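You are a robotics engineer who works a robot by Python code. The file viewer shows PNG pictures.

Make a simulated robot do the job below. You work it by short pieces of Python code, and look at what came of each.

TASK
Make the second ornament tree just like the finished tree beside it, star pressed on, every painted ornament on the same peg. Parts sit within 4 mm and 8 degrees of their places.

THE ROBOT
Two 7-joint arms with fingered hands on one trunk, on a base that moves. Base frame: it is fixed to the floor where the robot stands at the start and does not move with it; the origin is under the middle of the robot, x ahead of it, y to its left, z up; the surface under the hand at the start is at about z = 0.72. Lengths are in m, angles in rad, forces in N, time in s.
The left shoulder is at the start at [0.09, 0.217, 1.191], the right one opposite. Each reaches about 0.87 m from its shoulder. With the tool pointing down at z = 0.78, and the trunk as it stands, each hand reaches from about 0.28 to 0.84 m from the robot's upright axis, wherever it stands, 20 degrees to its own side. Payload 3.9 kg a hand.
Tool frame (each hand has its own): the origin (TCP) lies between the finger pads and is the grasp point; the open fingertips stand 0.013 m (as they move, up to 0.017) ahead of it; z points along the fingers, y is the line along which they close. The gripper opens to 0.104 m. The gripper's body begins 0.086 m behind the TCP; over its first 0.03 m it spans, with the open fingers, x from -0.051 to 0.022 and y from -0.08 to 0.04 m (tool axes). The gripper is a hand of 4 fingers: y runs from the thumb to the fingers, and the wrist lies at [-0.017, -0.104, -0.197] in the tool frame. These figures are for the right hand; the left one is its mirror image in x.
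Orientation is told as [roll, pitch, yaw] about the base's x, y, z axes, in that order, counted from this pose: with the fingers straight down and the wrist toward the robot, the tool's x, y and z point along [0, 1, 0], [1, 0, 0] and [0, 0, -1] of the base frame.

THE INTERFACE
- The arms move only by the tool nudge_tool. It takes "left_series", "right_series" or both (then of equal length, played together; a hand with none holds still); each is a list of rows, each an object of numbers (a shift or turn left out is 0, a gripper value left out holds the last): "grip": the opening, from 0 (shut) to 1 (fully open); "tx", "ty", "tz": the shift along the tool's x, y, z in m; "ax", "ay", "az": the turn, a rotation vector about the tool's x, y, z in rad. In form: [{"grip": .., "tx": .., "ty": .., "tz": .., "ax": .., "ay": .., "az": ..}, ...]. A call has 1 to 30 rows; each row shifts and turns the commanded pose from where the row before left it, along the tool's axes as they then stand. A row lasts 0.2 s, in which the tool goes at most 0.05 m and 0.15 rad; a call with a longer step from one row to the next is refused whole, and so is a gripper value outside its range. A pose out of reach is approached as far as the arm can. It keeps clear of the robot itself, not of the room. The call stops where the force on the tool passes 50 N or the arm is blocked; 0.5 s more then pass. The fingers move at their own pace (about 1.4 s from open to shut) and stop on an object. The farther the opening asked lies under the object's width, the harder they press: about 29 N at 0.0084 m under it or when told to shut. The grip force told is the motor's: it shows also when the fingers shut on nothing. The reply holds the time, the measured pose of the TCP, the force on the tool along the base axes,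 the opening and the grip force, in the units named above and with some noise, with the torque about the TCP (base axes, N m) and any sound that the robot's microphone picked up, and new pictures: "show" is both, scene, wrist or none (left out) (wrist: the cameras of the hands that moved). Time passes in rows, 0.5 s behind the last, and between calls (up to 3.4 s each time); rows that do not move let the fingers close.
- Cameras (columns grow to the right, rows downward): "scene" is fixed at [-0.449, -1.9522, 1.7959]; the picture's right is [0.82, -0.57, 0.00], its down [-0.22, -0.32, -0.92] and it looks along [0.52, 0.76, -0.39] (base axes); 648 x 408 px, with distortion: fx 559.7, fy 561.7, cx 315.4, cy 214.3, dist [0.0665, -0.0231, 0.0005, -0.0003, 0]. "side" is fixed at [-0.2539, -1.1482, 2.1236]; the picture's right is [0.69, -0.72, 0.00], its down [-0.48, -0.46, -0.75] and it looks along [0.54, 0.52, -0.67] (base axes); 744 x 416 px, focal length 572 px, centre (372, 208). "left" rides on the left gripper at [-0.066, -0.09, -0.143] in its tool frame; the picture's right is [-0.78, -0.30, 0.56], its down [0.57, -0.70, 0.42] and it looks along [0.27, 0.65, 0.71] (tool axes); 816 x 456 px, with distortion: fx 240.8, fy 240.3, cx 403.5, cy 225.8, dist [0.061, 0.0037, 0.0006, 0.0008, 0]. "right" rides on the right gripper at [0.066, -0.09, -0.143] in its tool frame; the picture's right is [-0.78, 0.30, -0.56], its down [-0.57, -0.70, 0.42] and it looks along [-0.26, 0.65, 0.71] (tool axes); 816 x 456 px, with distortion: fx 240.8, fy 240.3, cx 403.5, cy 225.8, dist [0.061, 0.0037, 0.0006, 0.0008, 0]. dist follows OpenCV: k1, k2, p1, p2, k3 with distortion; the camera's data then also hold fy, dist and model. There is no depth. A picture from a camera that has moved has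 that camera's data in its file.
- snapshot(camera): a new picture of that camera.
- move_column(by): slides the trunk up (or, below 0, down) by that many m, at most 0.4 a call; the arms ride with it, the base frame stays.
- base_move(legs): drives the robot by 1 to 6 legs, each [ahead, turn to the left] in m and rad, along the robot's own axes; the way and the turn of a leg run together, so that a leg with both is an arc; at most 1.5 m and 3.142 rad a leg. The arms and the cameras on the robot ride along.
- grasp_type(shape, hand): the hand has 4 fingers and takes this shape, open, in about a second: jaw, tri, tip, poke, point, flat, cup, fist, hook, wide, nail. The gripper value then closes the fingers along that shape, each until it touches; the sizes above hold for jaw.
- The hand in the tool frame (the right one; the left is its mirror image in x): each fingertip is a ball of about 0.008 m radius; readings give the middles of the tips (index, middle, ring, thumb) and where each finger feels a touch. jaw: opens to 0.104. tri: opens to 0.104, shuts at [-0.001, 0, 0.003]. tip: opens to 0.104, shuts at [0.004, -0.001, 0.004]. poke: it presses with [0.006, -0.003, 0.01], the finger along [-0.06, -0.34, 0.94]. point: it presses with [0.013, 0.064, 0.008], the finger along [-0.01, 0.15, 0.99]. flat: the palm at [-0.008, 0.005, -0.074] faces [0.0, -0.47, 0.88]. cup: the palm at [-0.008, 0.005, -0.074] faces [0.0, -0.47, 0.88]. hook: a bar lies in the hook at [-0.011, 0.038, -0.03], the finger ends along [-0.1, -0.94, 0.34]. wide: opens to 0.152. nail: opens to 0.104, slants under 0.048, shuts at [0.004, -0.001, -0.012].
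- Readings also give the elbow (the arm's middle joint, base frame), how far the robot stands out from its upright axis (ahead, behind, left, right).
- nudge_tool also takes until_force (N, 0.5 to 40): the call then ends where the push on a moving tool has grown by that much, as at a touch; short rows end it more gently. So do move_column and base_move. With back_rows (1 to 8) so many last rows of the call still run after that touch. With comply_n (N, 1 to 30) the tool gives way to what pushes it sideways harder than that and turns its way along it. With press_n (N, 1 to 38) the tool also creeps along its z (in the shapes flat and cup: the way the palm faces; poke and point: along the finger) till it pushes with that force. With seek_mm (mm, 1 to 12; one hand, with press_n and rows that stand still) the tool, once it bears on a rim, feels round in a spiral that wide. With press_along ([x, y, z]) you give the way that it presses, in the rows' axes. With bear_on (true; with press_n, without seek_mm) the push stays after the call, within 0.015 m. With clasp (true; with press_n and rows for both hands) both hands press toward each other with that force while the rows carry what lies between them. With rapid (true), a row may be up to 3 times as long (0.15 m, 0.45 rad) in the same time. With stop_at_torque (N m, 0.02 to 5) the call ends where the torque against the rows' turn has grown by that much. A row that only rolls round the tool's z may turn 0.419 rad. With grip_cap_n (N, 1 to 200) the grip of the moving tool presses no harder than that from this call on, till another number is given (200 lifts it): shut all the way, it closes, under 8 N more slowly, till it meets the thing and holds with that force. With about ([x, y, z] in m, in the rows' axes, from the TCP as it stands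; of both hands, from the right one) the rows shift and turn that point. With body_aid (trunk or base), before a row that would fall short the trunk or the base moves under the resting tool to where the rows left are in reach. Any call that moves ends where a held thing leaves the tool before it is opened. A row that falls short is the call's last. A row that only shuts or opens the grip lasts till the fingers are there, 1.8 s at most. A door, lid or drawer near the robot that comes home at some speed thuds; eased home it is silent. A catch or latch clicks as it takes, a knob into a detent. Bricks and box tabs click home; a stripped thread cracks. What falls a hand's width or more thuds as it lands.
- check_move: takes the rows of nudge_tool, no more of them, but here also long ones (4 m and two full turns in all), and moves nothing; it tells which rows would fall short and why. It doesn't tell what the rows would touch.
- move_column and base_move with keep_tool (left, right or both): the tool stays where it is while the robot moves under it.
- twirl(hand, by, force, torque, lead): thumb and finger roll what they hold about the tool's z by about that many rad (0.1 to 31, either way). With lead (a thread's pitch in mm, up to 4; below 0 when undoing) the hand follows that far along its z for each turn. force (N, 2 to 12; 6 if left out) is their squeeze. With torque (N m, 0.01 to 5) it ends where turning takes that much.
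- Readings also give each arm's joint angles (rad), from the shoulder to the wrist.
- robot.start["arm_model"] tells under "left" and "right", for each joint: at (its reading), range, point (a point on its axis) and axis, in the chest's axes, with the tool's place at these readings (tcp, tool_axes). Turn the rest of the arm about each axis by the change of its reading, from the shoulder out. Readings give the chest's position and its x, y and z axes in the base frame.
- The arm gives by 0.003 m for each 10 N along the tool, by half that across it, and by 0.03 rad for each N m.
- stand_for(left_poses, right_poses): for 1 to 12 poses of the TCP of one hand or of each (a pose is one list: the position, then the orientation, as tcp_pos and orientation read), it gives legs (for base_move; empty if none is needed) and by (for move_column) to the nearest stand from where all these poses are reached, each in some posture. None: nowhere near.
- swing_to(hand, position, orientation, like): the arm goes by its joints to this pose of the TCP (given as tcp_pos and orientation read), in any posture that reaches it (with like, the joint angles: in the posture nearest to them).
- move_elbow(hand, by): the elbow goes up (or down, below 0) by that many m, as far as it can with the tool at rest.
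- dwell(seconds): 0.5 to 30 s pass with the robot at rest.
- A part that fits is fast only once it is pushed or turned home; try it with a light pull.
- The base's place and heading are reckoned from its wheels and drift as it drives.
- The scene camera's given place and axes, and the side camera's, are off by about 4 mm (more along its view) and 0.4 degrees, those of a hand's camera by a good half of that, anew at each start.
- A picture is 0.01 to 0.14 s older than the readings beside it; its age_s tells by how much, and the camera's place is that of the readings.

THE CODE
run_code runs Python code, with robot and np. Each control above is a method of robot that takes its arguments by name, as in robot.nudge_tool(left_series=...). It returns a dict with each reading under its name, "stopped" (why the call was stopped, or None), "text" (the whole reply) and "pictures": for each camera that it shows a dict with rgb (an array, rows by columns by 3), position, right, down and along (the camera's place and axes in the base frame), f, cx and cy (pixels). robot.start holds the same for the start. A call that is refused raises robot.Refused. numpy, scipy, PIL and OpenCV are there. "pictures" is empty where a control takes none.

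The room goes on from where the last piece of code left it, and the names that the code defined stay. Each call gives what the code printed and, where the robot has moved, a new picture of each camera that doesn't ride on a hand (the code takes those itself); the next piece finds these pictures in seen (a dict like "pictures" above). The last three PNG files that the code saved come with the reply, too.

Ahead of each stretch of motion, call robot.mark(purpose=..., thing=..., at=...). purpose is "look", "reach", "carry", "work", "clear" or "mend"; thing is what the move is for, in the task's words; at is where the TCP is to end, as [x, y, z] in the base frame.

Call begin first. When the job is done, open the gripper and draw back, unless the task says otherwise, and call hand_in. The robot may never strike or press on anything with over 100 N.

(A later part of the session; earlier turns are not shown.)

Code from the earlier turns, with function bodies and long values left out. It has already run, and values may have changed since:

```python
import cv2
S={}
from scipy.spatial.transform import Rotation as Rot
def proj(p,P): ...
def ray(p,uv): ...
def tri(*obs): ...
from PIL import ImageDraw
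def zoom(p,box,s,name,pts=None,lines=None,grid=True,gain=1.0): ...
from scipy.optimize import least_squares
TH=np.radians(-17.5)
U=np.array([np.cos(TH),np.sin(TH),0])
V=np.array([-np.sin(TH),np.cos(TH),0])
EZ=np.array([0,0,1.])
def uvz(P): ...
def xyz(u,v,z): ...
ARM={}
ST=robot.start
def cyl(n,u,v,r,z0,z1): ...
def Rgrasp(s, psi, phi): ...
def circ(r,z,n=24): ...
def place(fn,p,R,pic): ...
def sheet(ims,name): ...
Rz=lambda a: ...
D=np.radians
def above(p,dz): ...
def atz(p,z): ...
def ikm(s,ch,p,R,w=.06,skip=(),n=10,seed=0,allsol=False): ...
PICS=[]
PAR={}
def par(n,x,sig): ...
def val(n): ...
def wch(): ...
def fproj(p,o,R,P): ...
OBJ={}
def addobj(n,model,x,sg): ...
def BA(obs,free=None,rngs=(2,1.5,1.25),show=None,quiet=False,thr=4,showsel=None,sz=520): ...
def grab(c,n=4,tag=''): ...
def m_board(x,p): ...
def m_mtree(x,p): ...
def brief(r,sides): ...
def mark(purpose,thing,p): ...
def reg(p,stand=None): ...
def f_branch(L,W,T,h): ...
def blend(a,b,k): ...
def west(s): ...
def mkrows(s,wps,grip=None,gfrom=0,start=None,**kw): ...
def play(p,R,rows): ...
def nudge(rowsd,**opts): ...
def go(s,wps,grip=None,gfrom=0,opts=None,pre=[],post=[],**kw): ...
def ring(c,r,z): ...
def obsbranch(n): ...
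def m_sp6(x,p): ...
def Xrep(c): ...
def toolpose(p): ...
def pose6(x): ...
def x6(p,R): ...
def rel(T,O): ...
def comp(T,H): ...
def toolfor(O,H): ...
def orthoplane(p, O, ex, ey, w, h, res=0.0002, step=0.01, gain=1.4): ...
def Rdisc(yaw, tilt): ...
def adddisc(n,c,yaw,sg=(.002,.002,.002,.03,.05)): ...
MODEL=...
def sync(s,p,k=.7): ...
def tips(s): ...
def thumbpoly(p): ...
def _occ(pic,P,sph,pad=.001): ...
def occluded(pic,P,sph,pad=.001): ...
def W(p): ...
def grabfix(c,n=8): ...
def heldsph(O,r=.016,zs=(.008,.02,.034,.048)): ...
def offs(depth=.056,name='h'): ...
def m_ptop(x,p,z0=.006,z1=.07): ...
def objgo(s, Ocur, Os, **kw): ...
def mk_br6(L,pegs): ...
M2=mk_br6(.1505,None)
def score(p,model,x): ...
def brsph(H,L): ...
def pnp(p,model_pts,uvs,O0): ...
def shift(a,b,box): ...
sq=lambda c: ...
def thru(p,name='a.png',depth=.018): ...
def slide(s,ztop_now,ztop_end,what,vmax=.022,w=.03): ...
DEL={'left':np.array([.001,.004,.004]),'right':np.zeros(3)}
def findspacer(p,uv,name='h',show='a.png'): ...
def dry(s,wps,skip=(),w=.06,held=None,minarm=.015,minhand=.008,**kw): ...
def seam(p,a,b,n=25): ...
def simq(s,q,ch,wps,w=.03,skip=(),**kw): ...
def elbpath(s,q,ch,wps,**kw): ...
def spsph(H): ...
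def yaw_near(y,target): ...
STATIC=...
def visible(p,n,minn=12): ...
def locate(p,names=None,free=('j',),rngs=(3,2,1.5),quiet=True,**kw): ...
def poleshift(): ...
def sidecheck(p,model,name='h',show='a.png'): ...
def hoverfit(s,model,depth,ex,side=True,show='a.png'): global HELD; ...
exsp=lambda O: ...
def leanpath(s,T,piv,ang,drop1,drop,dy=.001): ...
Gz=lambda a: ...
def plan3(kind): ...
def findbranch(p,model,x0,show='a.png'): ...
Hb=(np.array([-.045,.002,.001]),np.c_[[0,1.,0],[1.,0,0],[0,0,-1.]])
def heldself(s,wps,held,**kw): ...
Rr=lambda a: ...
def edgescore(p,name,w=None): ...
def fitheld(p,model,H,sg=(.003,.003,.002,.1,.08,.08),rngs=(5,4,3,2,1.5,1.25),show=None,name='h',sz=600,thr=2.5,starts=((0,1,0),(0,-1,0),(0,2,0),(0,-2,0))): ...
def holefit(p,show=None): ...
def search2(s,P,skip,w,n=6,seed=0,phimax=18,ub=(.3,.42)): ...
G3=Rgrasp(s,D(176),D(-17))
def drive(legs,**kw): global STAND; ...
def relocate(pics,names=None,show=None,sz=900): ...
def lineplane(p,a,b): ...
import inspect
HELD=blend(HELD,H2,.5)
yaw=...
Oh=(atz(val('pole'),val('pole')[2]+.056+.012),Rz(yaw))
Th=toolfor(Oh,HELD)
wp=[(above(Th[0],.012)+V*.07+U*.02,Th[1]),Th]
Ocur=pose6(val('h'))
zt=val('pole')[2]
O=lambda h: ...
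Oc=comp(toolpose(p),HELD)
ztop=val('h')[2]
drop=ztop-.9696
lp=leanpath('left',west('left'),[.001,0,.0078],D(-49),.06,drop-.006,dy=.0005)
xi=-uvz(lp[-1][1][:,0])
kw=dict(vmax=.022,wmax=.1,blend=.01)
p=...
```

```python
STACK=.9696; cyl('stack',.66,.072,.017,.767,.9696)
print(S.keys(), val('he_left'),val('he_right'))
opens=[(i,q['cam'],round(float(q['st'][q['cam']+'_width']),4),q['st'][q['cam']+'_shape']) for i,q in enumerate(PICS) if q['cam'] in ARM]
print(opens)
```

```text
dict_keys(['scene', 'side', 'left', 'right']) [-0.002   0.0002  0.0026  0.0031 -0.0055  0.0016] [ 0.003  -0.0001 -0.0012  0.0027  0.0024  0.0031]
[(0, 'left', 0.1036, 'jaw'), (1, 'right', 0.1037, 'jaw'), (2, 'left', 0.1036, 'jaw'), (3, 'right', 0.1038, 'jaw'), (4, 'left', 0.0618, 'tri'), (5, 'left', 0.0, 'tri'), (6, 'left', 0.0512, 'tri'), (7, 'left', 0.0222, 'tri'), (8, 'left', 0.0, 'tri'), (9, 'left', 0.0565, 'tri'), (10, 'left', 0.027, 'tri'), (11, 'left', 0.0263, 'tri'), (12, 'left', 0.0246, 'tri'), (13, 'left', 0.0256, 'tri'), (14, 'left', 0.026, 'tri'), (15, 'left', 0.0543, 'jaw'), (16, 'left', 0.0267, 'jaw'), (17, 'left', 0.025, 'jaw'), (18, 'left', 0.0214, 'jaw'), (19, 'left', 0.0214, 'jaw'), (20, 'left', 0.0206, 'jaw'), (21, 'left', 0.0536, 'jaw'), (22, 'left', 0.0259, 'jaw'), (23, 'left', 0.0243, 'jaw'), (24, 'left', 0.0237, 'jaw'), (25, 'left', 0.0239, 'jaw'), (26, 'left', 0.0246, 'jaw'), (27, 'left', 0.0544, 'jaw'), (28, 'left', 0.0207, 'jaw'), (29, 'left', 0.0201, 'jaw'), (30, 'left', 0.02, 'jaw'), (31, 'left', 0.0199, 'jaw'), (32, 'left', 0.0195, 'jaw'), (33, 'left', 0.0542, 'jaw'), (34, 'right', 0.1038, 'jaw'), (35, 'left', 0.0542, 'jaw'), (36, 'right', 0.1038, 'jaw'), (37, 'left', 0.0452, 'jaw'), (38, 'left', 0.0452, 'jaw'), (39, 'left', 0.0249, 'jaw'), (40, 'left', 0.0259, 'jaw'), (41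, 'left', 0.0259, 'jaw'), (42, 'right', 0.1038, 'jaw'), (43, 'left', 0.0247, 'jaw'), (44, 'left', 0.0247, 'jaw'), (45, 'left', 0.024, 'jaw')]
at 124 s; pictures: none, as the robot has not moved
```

```python
A=PICS[2]['rgb']; B=PICS[3]['rgb']; B2=PICS[42]['rgb']
Mf=np.float32([[-1,0,807],[0,1,0]]); Af=cv2.warpAffine(A,Mf,(816,456)); Af0=cv2.warpAffine(PICS[0]['rgb'],Mf,(816,456))
bx=(330,150,560,400)
sheet([zoom(Af,bx,3,None,gain=1.6),zoom(B,bx,3,None,gain=1.6)],'a.png')
sheet([zoom(Af0,bx,3,None,gain=1.6),zoom(B2,bx,3,None,gain=1.6)],'b.png')
print(PICS[2]['st']['left_fingertips'],PICS[3]['st']['right_fingertips'])
```

```text
[[-0.0117, 0.059, 0.0029], [0.0113, 0.0596, 0.0035], [0.0355, 0.0601, 0.0004], [-0.0001, -0.0599, 0.0014]] [[0.0113, 0.0592, 0.0037], [-0.0108, 0.0603, 0.0047], [-0.0346, 0.0597, 0.0003], [0.0001, -0.0598, 0.0007]]
at 124 s; pictures: a.png, b.png
```

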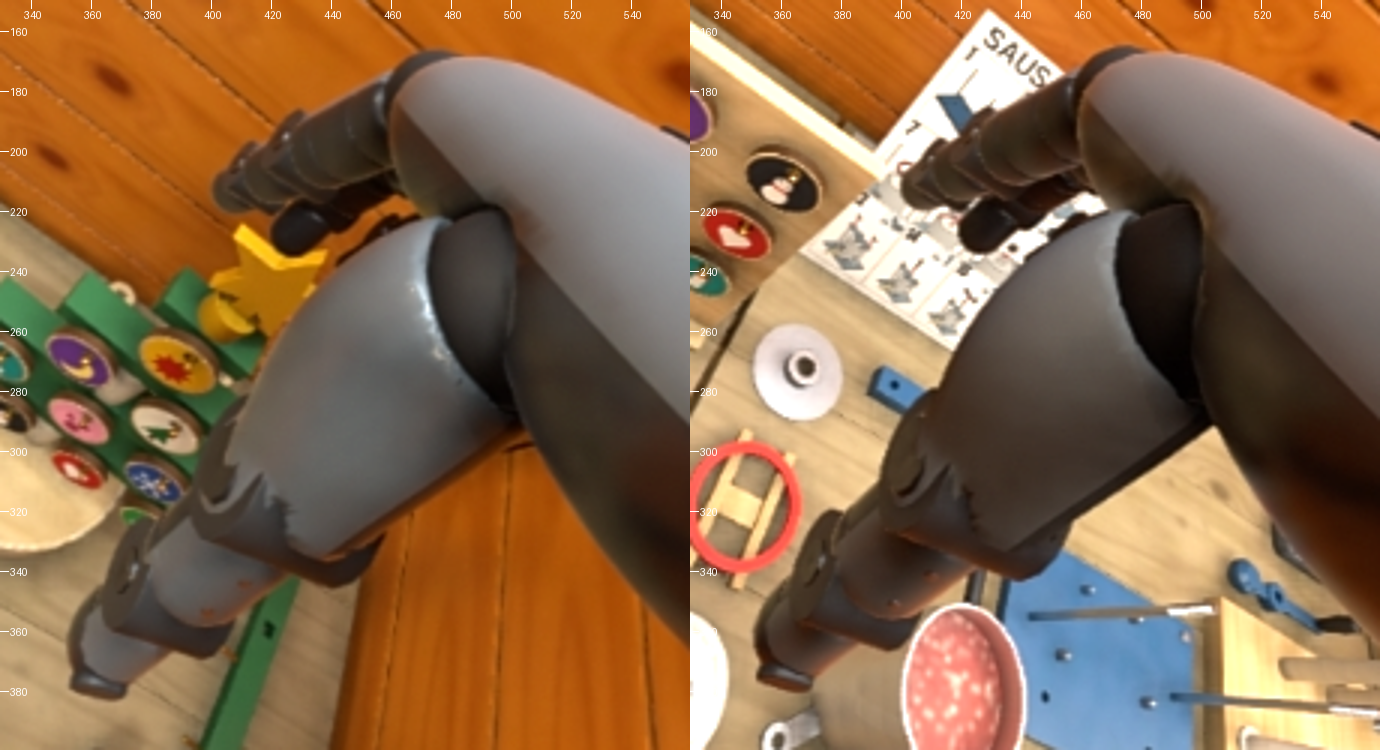

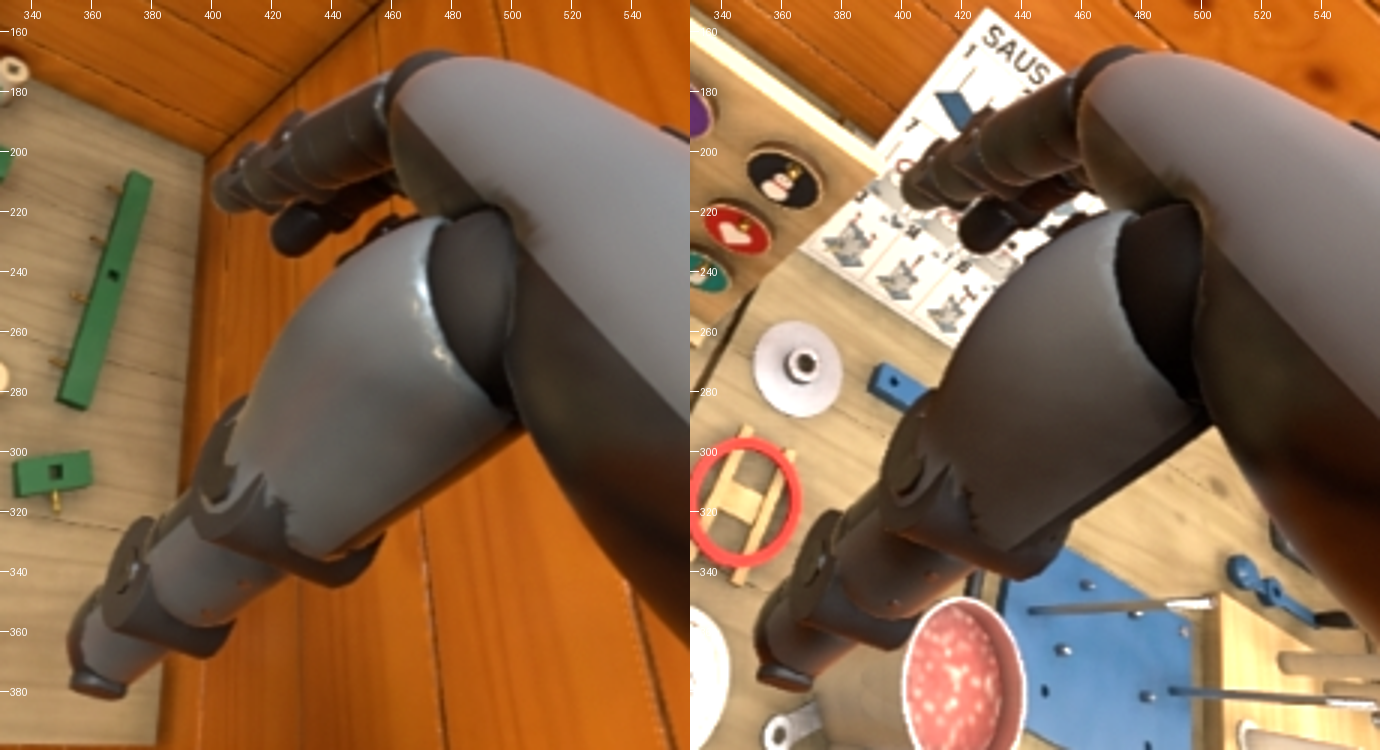

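```python
pL,pR=PICS[2],PICS[3]; tl=np.array(pL['st']['left_fingertips'])[[0,3]]; tr=tl*[-1,1,1]
TL=toolpose(pL); TR=toolpose(pR); uvL=proj(W(pL),(tl+DEL['left'])@TL[1].T+TL[0]); tg=np.c_[807-uvL[:,0],uvL[:,1]]+[[-.5,-1.4],[-1,-2.4]]
wR=W(pR); wL=W(pL); dL=np.linalg.norm((tl+DEL['left'])@TL[1].T+TL[0]-wL['position'],axis=1)
f=lambda d:np.r_[(proj(wR,(tr+d)@TR[1].T+TR[0])-tg).ravel()/.4,(np.linalg.norm((tr+d)@TR[1].T+TR[0]-wR['position'],axis=1)-dL)/.001]
o=least_squares(f,np.zeros(3),x_scale=.001); print(uvL,o.x,o.fun.round(1))
zoom(wL,(380,180,480,400),4,'a.png',pts=(np.array(pL['st']['left_fingertips'])+DEL['left'])@TL[1].T+TL[0],gain=1.6)
print('b2',uvz(val('b2')[:3]),np.degrees(val('b2')[3]-TH)); print(Hb)
```

```text
[[399.0833 212.492 ]
 [440.723  358.6334]] [-0.0002  0.003   0.0011] [ 0.1  0.3 -0.1 -0.1  0.2 -0.6]
b2 [ 0.572  -0.1962  0.735 ] 2.90281618082995
(array([-0.045,  0.002,  0.001]), array([[ 0.,  1.,  0.],
       [ 1.,  0.,  0.],
       [ 0.,  0., -1.]]))
at 124 s; pictures: a.png
```

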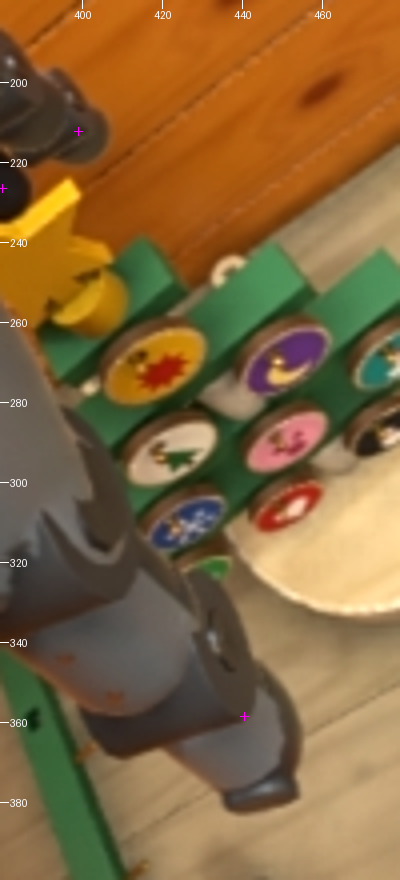

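```python
DEL['right']=np.array([-.0002,.003,.0011])
Hbr=(np.array([.055,.0015,-.002]),Hb[1])
Ob2=pose6(np.r_[val('b2')[:4],0,0]); gR=toolfor(Ob2,Hbr); preR=(above(gR[0],.065),gR[1])
wr=[(above(preR[0],.12)-V*.03,gR[1]),preR]
print('right'); dry('right',wr,w=.056,vmax=.04,blend=.05)
Tl=west('left'); 
R1=Rgrasp('left',D(-178),D(20)); R2=Rgrasp('left',D(-180),D(0))
rideL=(xyz(.725,.335,1.0),G3)
wl=[(Tl[0]+U*.05+EZ*.015,R1),(Tl[0]+U*.085+EZ*.045+V*.06,R2),rideL]
print('left'); dry('left',wl,w=.056,skip=(),vmax=.035,blend=.03,minhand=0)
# whole right trip
q=np.array(ST['right_joint angles']); ch=wch()
Oh=(atz(val('pole'),val('pole')[2]+.018+.01),Rz(val('pole')[3])); Th=toolfor(Oh,Hbr); Te=(atz(Th[0],Th[0][2]-(val('pole')[2]+.028-.988)),Th[1])
q=simq('right',q,ch,[west('right')]+wr+[gR],w=.056,skip=('b2',))
q=simq('right',q,ch,[gR,(above(gR[0],.15)+U*.02,gR[1]),(above(Th[0],.01)-V*.12,Th[1]),Th,Te],w=.032,skip=('b2',))
for e in ikm('right',ch,*Th,w=.032,allsol=True)[:4]: print(e)
```

```text
right
 right n=13 err=0.018 arm=(0.213, 'table', 11, 12) hand=(0.053, 'b2', 7, 12) held=(9,) jm=(0.0, 4, 4) q=[-0.19  0.95 -0.47  2.32  0.23 -1.09  0.81] elb=[ 0.17 -0.45  0.99]
left
 left n=12 err=0.000 arm=(0.023, 'lwall', 5, 11) hand=(0.01, 'stack', 7, 0) held=(9,) jm=(0.48, 6, 0) q=[ 0.85  1.54 -0.73  1.64  2.22 -1.22 -1.47] elb=[0.34 0.49 1.2 ]
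 right n=13 err=0.018 arm=(0.148, 'table', 11, 12) hand=(0.122, 'rackorn', 26, 6) held=(9,) self=0.142 jm=(0.0, 4, 4) q=[-0.2   0.86 -0.56  2.14  0.11 -0.95  0.81] elb=[ 0.16 -0.43  0.97]
 right n=17 err=0.000 arm=(0.108, 'pole', 12, 16) hand=(0.022, 'pole', 10, 16) held=(9,) self=0.132 jm=(0.05, 4, 4) q=[ 1.34  0.74 -1.29  2.13  0.82 -1.58  1.65] elb=[ 0.49 -0.34  1.16]
(np.float64(0.861059505141309), array([ 1.5252,  0.7743, -1.0943,  2.0982,  1.0997, -1.7058,  1.562 ]), np.float64(0.30137082679945815), np.float64(0.2015980795898341), np.float64(0.1300866139608161), array([ 0.4876, -0.3333,  1.2232]))
(np.float64(0.8447023484162373), array([ 1.5187,  0.7703, -1.088 ,  2.0975,  1.0949, -1.7115,  1.5592]), np.float64(0.295645821945683), np.float64(0.20158309128979546), np.float64(0.13006006817272034), array([ 0.488 , -0.3329,  1.2212]))
(np.float64(0.8417743629935805), array([ 1.5175,  0.7696, -1.0869,  2.0974,  1.094 , -1.7125,  1.5587]), np.float64(0.29462102704775317), np.float64(0.2015804063882649), np.float64(0.1300542692501879), array([ 0.4881, -0.3328,  1.2209]))
(np.float64(0.7411694232671553), array([ 1.4776,  0.7439, -1.0491,  2.0931,  1.0634, -1.7477,  1.5408]), np.float64(0.25940929814350433), np.float64(0.20148485996137266), np.float64(0.12965826317348533), array([ 0.4904, -0.3299,  1.2086]))
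at 124 s; pictures: scene, side
```

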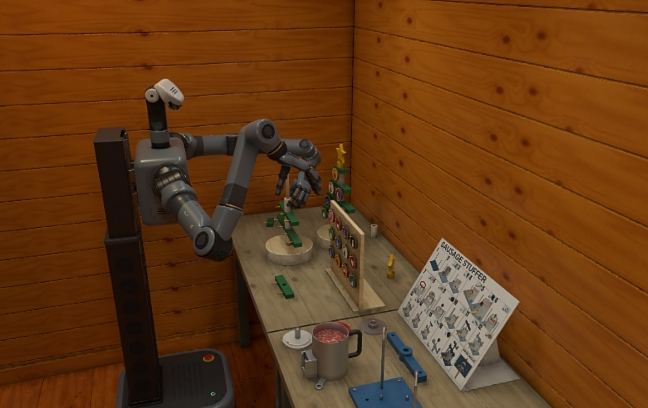

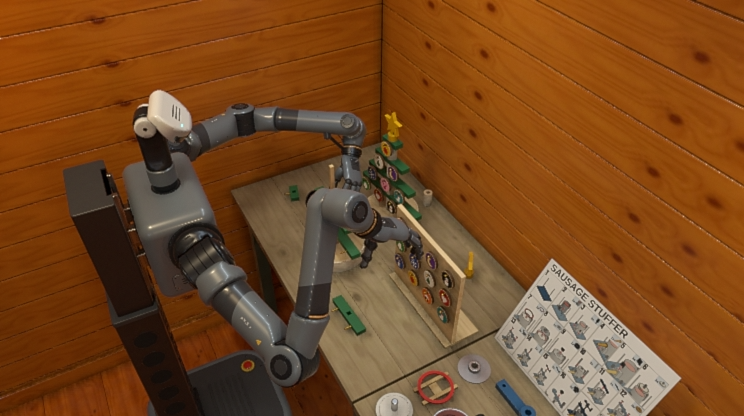

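```python
def go2(rl,rr,**opts):
    n=max(len(rl),len(rr)); return nudge({'left':rl+[{} for _ in range(n-len(rl))],'right':rr+[{} for _ in range(n-len(rr))]},**opts)
wr=[(xyz(.635,-.335,1.0),gR[1]),(xyz(.59,-.262,.865),gR[1]),preR]
kr=dict(vmax=.04,blend=.05); kl=dict(vmax=.035,blend=.03)
rideL=(xyz(.725,.325,1.0),G3); wl[-1]=rideL
okr=dry('right',wr,w=.056,**kr); okl=dry('left',wl,w=.054,minhand=0,**kl)
if okr and okl:
    rr,_=mkrows('right',wr,grip=.52,gfrom=4,**kr); rl,_=mkrows('left',wl,**kl)
    mark('reach','two-peg branch',gR[0])
    go2([{'grip':.5},{}]+rl,rr)
    p=grab('right',6); locate(p,[n for n in STATIC if n!='b2']); x=findbranch(p,M2,val('b2')); zoom(p,(0,0,816,456),1.5,'b.png',gain=1.2)
```

```text
right n=13 err=0.000 arm=(0.212, 'table', 11, 12) hand=(0.053, 'b2', 7, 12) held=(9,) jm=(0.09, 4, 8) q=[-0.17  0.99 -0.5   2.32  0.24 -1.07  0.86] elb=[ 0.17 -0.46  1.  ]
 left n=12 err=0.000 arm=(0.023, 'lwall', 5, 11) hand=(0.009, 'stack', 7, 0) held=(9,) jm=(0.48, 6, 0) q=[ 0.85  1.54 -0.73  1.67  2.21 -1.2  -1.44] elb=[0.34 0.49 1.2 ]
  vs plan mm [-1.   1.   0.4] deg [0.  0.3 0. ]
  vs plan mm [-0.1 -1.5  0.5] deg [-0.2  0.4 -0.2]
left uvz [0.724  0.326  1.0004] F [0.4, -0.3, -0.6] T [-0.03, 0.0, 0.01] w 0.051 ff 0.0 q [ 0.84  1.53 -0.71  1.66  2.21 -1.22 -1.44] elb [0.34 0.49 1.2 ] chz 1.1686
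right uvz [ 0.5732 -0.2527  0.7985] F [-0.3, 0.7, 0.6] T [-0.01, -0.02, -0.01] w 0.0529 ff 0.0 q [-0.2   0.91 -0.44  2.32  0.24 -1.12  0.77] elb [ 0.17 -0.44  0.98] chz 1.1686
  t 127.5 stopped: None left joints allow a turn about the tool's z of: [2.094, -0.873] right joints allow a turn about the tool's z of: [1.571, -4.189]
 located by ['rack', 't4'] jitter [ 1.6  0.4  0.   0.7 -1.7 -0.9]
branch vs map mm [-2.   1.5  1.6] yaw -0.14
at 127 s; pictures: scene, side, a.png, b.png
```

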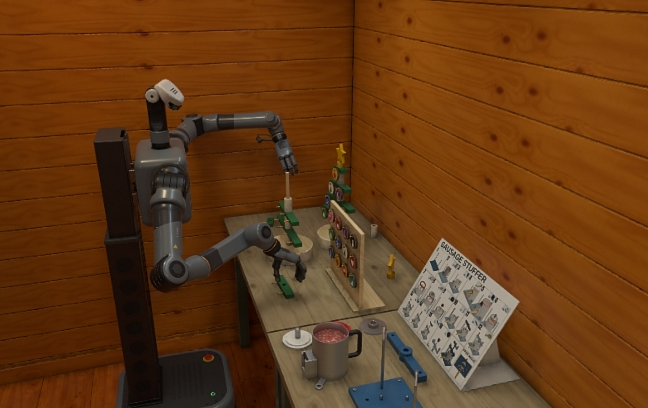

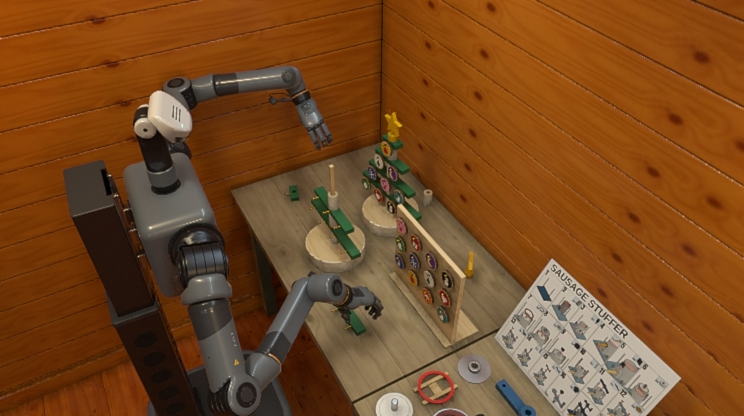

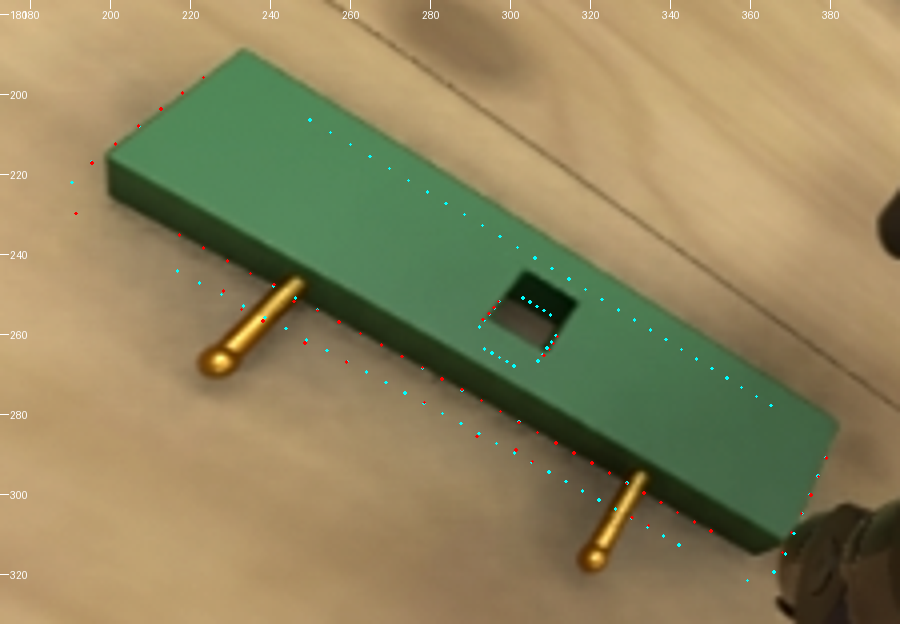

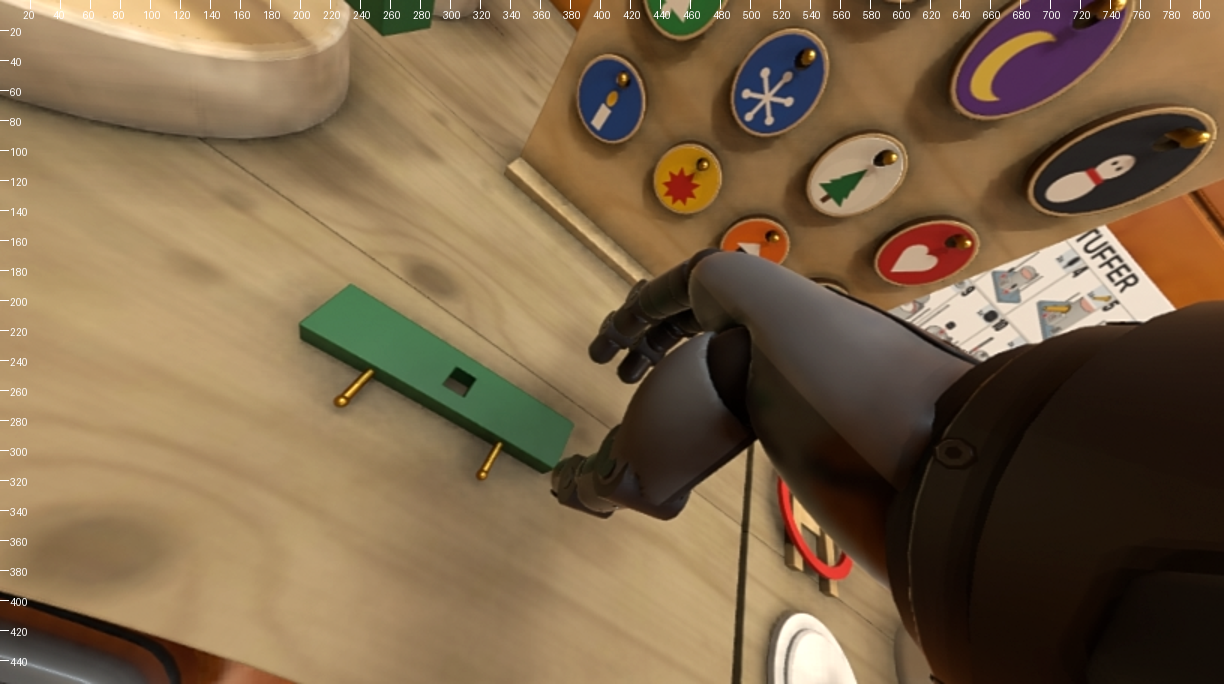

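```python
val(p['id'])[:]=0
x0=val('b2').copy(); x0[:3]+=U*.003
x=findbranch(p,M2,x0); print((uvz(x[:3]-val('b2')[:3])*1000).round(1))
pRb2=p
zoom(W(p),(0,0,816,456),1.5,'b.png',gain=1.2,pts=np.vstack([(lambda E:E[E[:,6]>0,:3])(OBJ[n][1](W(p))) for n in ['rack','t4']]))
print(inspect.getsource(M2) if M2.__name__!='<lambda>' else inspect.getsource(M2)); print(val('rack'),PAR['rack']['s'],val('rp'))
```

```text
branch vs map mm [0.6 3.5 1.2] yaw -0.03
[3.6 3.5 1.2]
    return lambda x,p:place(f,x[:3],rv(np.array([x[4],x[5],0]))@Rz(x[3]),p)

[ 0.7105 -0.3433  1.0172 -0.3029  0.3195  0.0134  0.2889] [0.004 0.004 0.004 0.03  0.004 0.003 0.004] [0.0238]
at 127 s; pictures: a.png, b.png
```

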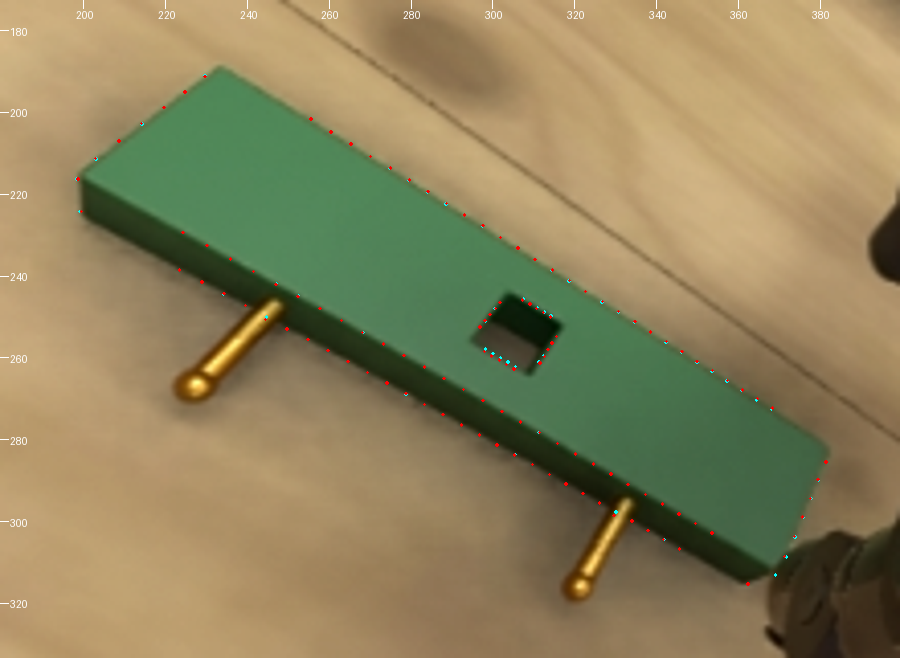

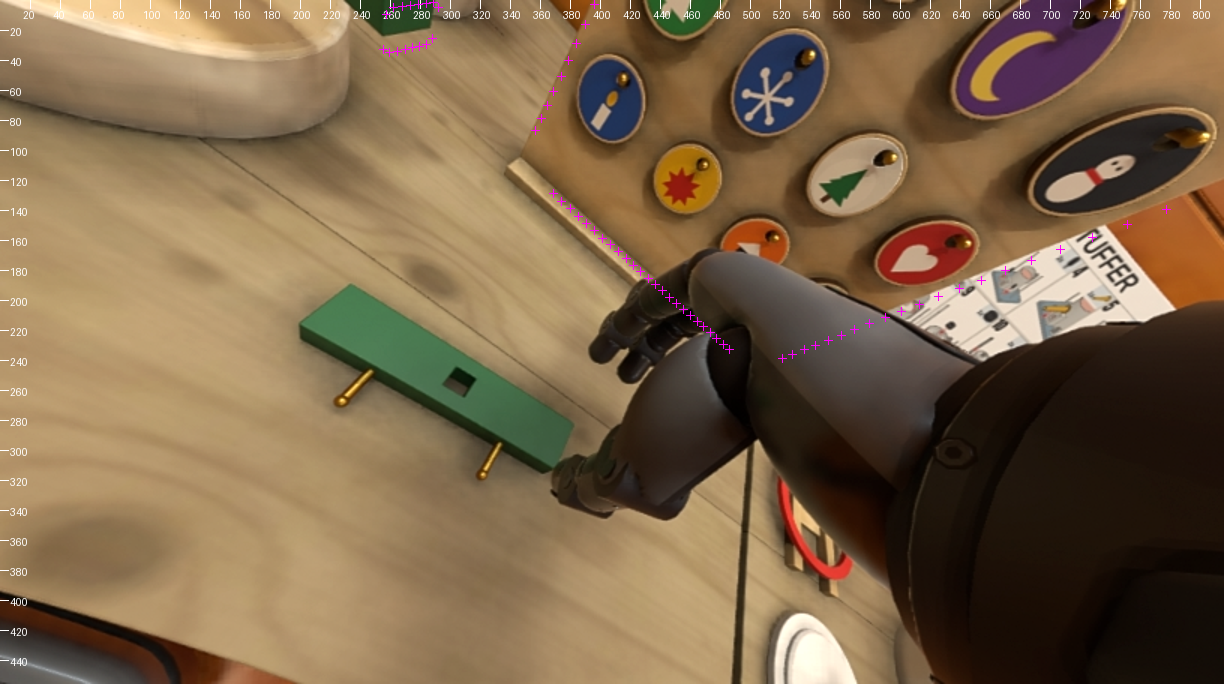

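```python
RK=dict(pig=(231,122),gift=(280,155),moon=(323,183),snowman=(359,208),bell=(228,152),flake=(272,179),tree=(311,203),heart=(344,225),candle=(227,177),sun=(266,199),house=(300,220),sock=(332,239))
w=W(PICS[42])
def onu(w,uv,u): v=ray(w,uv); return w['position']+v*(u-w['position']@U)/(v@U)
for n,uv in RK.items():
    c=onu(w,uv,.769); adddisc('r_'+n,c,val('rack')[3],sg=(.004,.004,.004,.02,.03)); print(n,uvz(c))
RN=['r_'+n for n in RK]
BA([(PICS[42],n) for n in RN],free=RN,rngs=(3,2,1.5),quiet=True,show='a.png',sz=900)
for n in RN: print(n,uvz(val(n)[:3]),np.degrees(val(n)[3:]-[TH,0]).round(1))
```

```text
pig [ 0.769  -0.1542  0.9764]
gift [ 0.769  -0.2306  0.9763]
moon [ 0.769  -0.3083  0.9785]
snowman [ 0.769  -0.3837  0.977 ]
bell [ 0.769  -0.1524  0.9028]
flake [ 0.769  -0.2297  0.9043]
tree [ 0.769 -0.308  0.906]
heart [ 0.769  -0.3843  0.9028]
candle [ 0.769  -0.1536  0.8266]
sun [ 0.769  -0.2302  0.8301]
house [ 0.769  -0.3065  0.8274]
sock [ 0.769  -0.3857  0.8281]
r_pig [ 0.7635 -0.1574  0.9834] [1.2 0.9]
r_gift [ 0.7705 -0.2313  0.9721] [ 0.  -0.7]
r_moon [ 0.7677 -0.3105  0.9802] [ 0.5 -0.4]
r_snowman [ 0.7704 -0.3884  0.9729] [ 0.1 -1.4]
r_bell [ 0.7679 -0.156   0.9052] [ 0.8 -1.4]
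r_flake [ 0.768  -0.2328  0.9035] [1.3 2.2]
r_tree [ 0.762  -0.3112  0.9112] [0.2 1.6]
r_heart [ 0.7679 -0.3874  0.9042] [0.1 1.9]
r_candle [ 0.7687 -0.1553  0.8265] [0.9 3.2]
r_sun [ 0.7657 -0.2334  0.8337] [ 1.8 -1.6]
r_house [ 0.7676 -0.31    0.8296] [0.4 1.9]
r_sock [ 0.7674 -0.3875  0.8293] [-0.   3.1]
at 127 s; pictures: a.png
```

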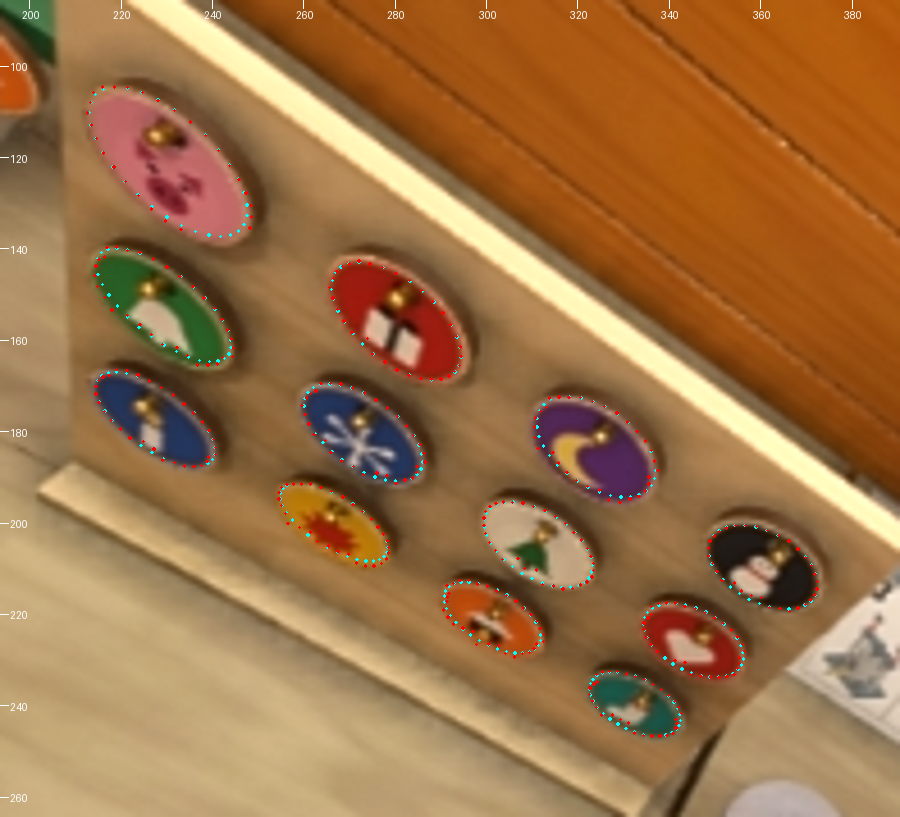

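```python
import copy,time
PAR_BAK=copy.deepcopy(PAR)
par('rg',[*xyz(.768,-.271,.903),val('rack')[3],.0775,.0745],[.003,.003,.003,.02,.001,.001])
GRID={n:(i//4,i%4) for i,n in enumerate(RK)}
def rgpose(n):
    x=val('rg'); r,c=GRID[n]; R=Rdisc(x[3],0); return x[:3]+R[:,0]*(c-1.5)*x[4]+EZ*(1-r)*x[5],R
for n in RK: OBJ['g_'+n]=(['rg','rp'],lambda p,n=n:place(lambda c:np.c_[circ(val('rp')[0],0,32),np.full(32,c[2]>.06)],*rgpose(n),p))
print(uvz(rgpose('pig')[0]),uvz(rgpose('sock')[0]))
GN=['g_'+n for n in RK]
BA([(PICS[42],n) for n in GN],free=['rg'],rngs=(3,2,1.5),quiet=True)
PAR['j58']['s'][:]=[.004]*3+[.004]*3
val('j58')[:3]=pRb2['R0']@(-(x[:3]-val('b2')[:3]))
BA([(pRb2,'b2')],free=['j'],rngs=(2,1.5),quiet=True)
L=[(pRb2,n) for n in GN+['b2','rack'] if visible(pRb2,n)]
BA(L,free=['j'],rngs=(3,2,1.5),show='a.png',sz=1200); print(val('j58'))
```

```text
[ 0.7677 -0.1548  0.9775] [ 0.7683 -0.3872  0.8285]
j58:g_moon:2:0.00 j58:g_snowman:7:0.80 j58:g_flake:7:0.77 j58:g_tree:7:0.59 j58:g_heart:4:0.61 j58:g_candle:9:0.41 j58:g_sun:7:0.33 j58:g_house:5:0.87 j58:b2:83:0.07 j58:rack:26:0.24
[-0.0001  0.0035 -0.0005  0.0061 -0.0026  0.0032]
at 127 s; pictures: a.png
```

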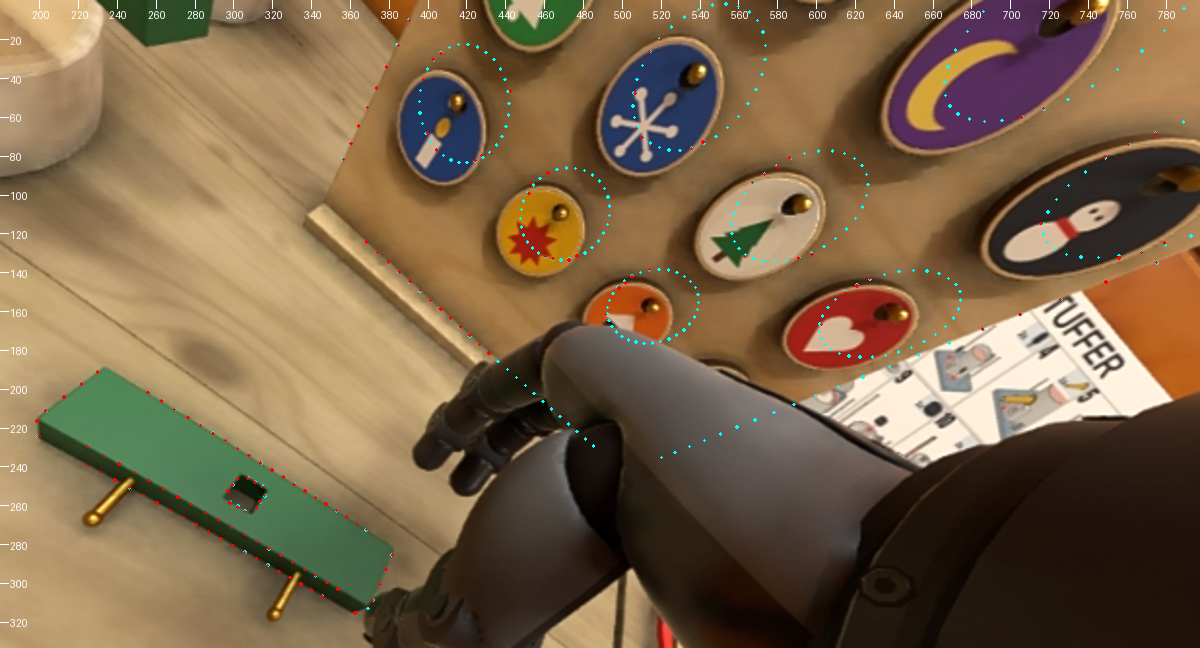

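```python
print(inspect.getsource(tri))
uv2=dict(candle=(407.3,65.3),flake=(520,55),sun=(458.5,119),tree=(571,116),heart=(618,168))
for n,uv in uv2.items():
    w1=W(PICS[42]); u1=proj(w1,rgpose(n)[0])[0]; 
    o=[w1['position'],W(pRb2)['position']]; d=[ray(w1,u1),ray(W(pRb2),uv)]; d=[a/np.linalg.norm(a) for a in d]
    Ms=[np.eye(3)-np.outer(a,a) for a in d]; X=np.linalg.solve(sum(Ms),sum(m@a for m,a in zip(Ms,o))); print(n,uvz(X),[np.linalg.norm(m@(X-a)).round(4) for m,a in zip(Ms,o)])
print(uvz(val('rack')[:3]),val('rack')); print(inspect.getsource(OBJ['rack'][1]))
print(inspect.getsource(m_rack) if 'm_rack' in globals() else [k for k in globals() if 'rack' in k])
```

```text
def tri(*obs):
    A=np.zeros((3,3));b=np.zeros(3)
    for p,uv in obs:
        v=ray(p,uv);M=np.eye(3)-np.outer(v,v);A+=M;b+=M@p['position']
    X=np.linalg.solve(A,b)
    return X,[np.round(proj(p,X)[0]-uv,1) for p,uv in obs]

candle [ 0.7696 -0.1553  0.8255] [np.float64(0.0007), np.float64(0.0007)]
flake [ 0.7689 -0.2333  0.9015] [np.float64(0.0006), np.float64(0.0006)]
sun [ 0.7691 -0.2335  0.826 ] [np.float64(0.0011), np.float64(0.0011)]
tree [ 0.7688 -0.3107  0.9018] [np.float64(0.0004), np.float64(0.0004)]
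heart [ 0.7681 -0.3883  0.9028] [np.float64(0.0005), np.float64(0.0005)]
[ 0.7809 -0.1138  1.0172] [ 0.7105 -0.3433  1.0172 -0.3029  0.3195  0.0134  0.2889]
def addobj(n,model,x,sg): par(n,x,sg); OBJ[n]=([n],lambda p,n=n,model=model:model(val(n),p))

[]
at 127 s; pictures: none, as the robot has not moved
```

```python
print(uvz(val('rg')[:3]),val('rg')[3:])
par('rg',[*xyz(.7687,-.272,.902),val('rack')[3],.0776,.0755],[.002,.002,.002,.01,.001,.001])
BA([(q,n) for q in (PICS[42],pRb2) for n in GN if visible(q,n)],free=['rg','j'],rngs=(3,2,1.5),quiet=True)
print(uvz(val('rg')[:3]),val('rg')[3:])
MN=['mtree']+['m_'+n for n in MODEL]
sel={1:['rack','b2']+GN+MN,3:['rack','b2']+GN+MN,36:['rack']+GN+MN,42:['rack','b2','t4']+GN+MN,46:['rack','b2','t4']+GN,
     0:['b1','b2','rack']+MN,2:['b1','b2','rack']+MN,41:['rack','b1','b2','t4'],43:['rack','b2','t4']+MN+GN,44:['rack','b2','t4']+MN+GN,29:['rack','b2']+MN+GN,24:['rack','b2']+MN+GN,12:['rack','b2']+MN+GN,21:['rack','b2','t4']+MN+GN,15:['b1']+MN,27:['rack','b2']+MN+GN}
L=[(PICS[i],n) for i,ns in sel.items() for n in ns if visible(PICS[i],n,20)]
print(len(L)); PAR['j58']['s'][:]=[.0006]*3+[.001]*3
t0=time.time(); BA(L,free=['rg','j','he_right','st3','st2','rack','b2','t4'],rngs=(2,1.5,1.25),quiet=True); print(time.time()-t0)
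for k in ['rg','he_right','he_left','st2','st3','rack','b2','t4','j58','j53','j6','j4','j47','j54']: print(k,val(k))
print(uvz(val('rg')[:3]))
```

```text
[ 0.7601 -0.2736  0.9152] [-0.304   0.0752  0.0724]
[ 0.7624 -0.2716  0.9142] [-0.3019  0.0751  0.0723]
201
20.281907558441162
rg [ 0.6462 -0.4909  0.9105 -0.2992  0.0757  0.0729]
he_right [ 0.0054  0.0007 -0.0011  0.0018  0.0013  0.0033]
he_left [-0.002   0.0002  0.0026  0.0031 -0.0055  0.0016]
st2 [ 0.0008 -0.0004 -0.0017]
st3 [ 0.0003 -0.0002 -0.006 ]
rack [ 0.7107 -0.3437  1.0161 -0.3009  0.3206  0.0132  0.2905]
b2 [ 0.4862 -0.3595  0.7337 -0.2545  0.1504  0.0322  0.0181  0.0137]
t4 [ 0.6508 -0.1296  0.842  -0.3169 -0.0052 -0.0182]
j58 [ 0.0046 -0.0009 -0.0015 -0.0029 -0.005  -0.0022]
j53 [-0.0019  0.0004  0.0022  0.0011  0.0003  0.0009]
j6 [-0.0008  0.0005  0.0001  0.001   0.0016 -0.0004]
j4 [-0.0007 -0.0001 -0.0012 -0.0005  0.0029  0.0011]
j47 [-0.0003  0.0002  0.0003  0.0014  0.0003  0.0009]
j54 [-0.0004 -0.0012 -0.0015 -0.0009 -0.0015  0.    ]
[ 0.764  -0.2739  0.9105]
at 127 s; pictures: none, as the robot has not moved
```

```python
for k,v in PAR_BAK.items(): PAR[k]=copy.deepcopy(v)
par('rg',[*xyz(.7687,-.272,.902),val('rack')[3],.0776,.0755],[.002,.002,.002,.01,.001,.001])
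val('j58')[:]=[-0.0001,0.0035,-0.0005,0.0061,-0.0026,0.0032]
def over(p,names,box,s,name=None,gain=1.3):
    w=W(p); im=zoom(w,box,s,None,gain=gain); dr=ImageDraw.Draw(im)
    for n in names:
        E=OBJ[n][1](w)
        if (E[:,6]>0).sum()==0: continue
        for u,v in proj(w,E[E[:,6]>0,:3]): X,Y=(u-box[0]+.5)*s,(v-box[1]+.5)*s; dr.ellipse([X-1,Y-1,X+1,Y+1],fill=(0,255,255))
    if name: im.save(name)
    return im
over(pRb2,GN+['rack'],(330,0,816,220),3,'a.png'); over(PICS[42],GN+['rack'],(195,65,405,265),5.5,'b.png')
```

```text
at 127 s; pictures: a.png, b.png
```

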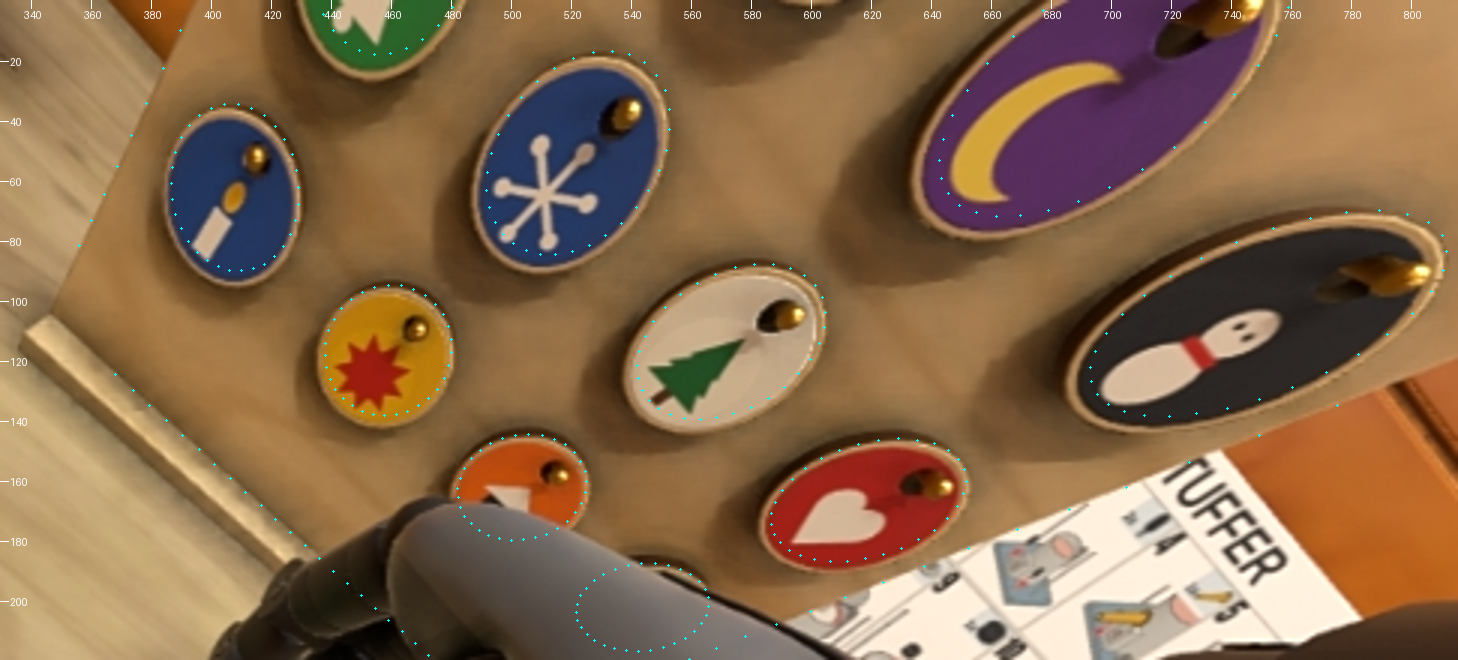

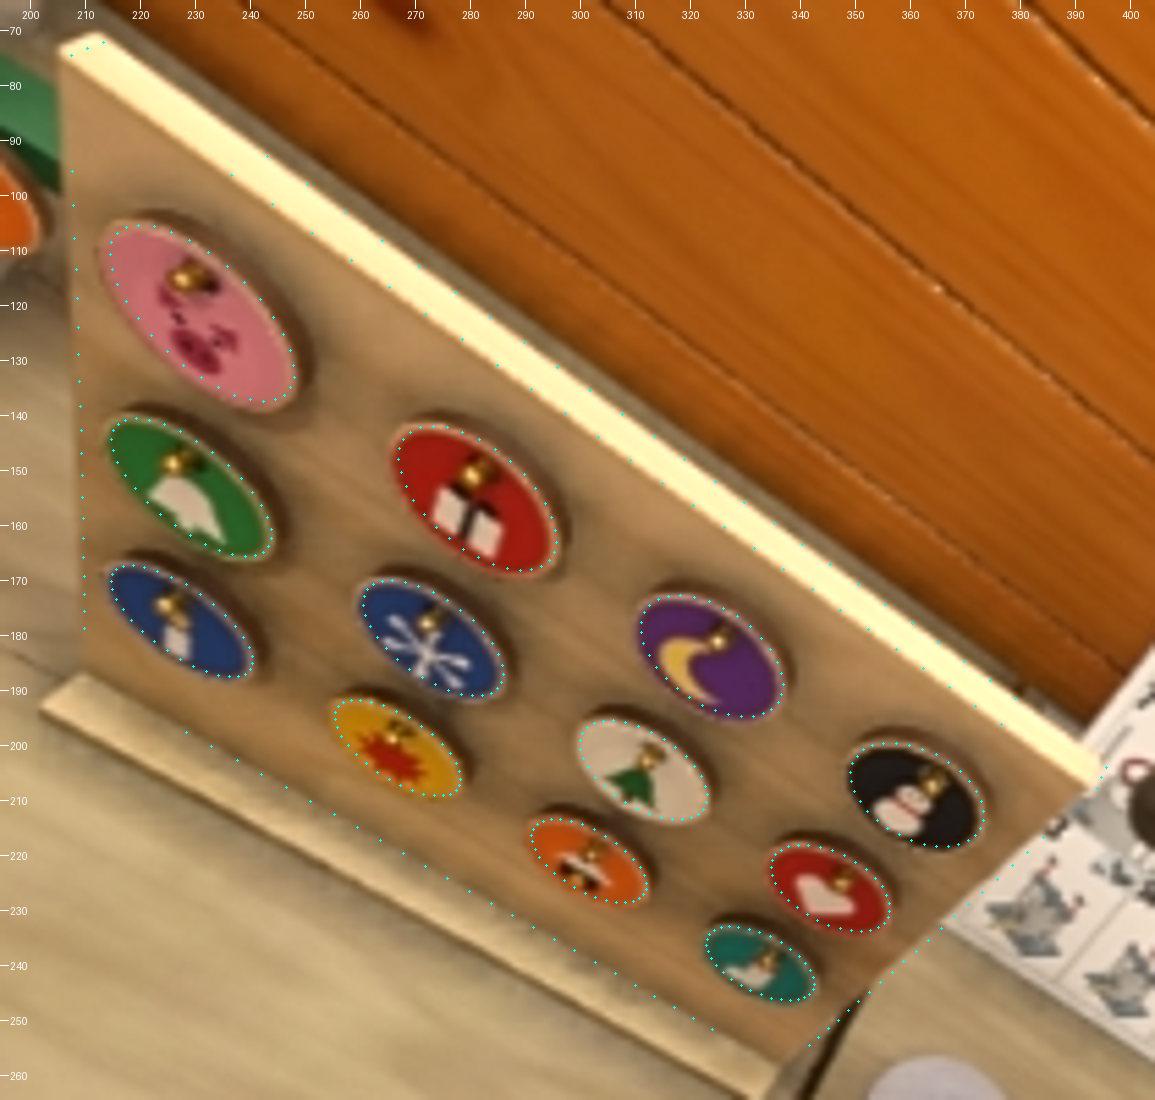

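```python
x=findbranch(pRb2,M2,val('b2'),show=None); Tp=toolpose(pRb2); Tg=toolfor(pose6(np.r_[x[:4],0,0]),Hbr)
Tw=west('right'); g=comp(Tw,rel(Tp,Tg)); print('move mm',(uvz(g[0]-Tw[0])*1000).round(1),np.degrees(Rot.from_matrix(g[1]@Tw[1].T).as_rotvec()).round(2))
wp=[(above(g[0],.03),g[1]),g]
if dry('right',wp,skip=('b2',),w=.054,vmax=.02,blend=.01):
    mark('reach','two-peg branch',g[0]); go('right',wp,vmax=.02,blend=.01,opts=dict(until_force=4))
    p=grab('right',6); H=fitheld(p,M2,Hbr,sg=(.003,.003,.002,.02,.01,.01),show='a.png',sz=900)
```

```text
branch vs map mm [ 0.   0.1 -0.3] yaw -0.06
move mm [  2.6   4.9 -64.5] [ 0.32 -0.6   0.26]
 right n=5 err=0.000 arm=(0.149, 'table', 11, 4) hand=(0.119, 'rackorn', 26, 2) held=(9,) jm=(0.22, 4, 0) q=[-0.21  0.82 -0.54  2.15  0.11 -0.96  0.77] elb=[ 0.16 -0.42  0.96]
  vs plan mm [ 0.9 -0.2  1.8] deg [ 0.1  0.2 -0. ]
right uvz [ 0.5767 -0.247   0.7355] F [0.3, 0.4, -0.7] T [0.0, 0.02, 0.01] w 0.0529 ff 0.1 q [-0.21  0.82 -0.53  2.14  0.12 -0.96  0.76] elb [ 0.16 -0.42  0.97] chz 1.1686
  t 130.4 stopped: None right joints allow a turn about the tool's z of: [1.92, -4.189]
 held: yaw,tilts deg [-14.6  -0.   -0.3] pos [ 0.4891 -0.3554  0.7362] in tool mm [55.1  0.6 -2.2] score 0.9
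at 130 s; pictures: scene, side, a.png
```

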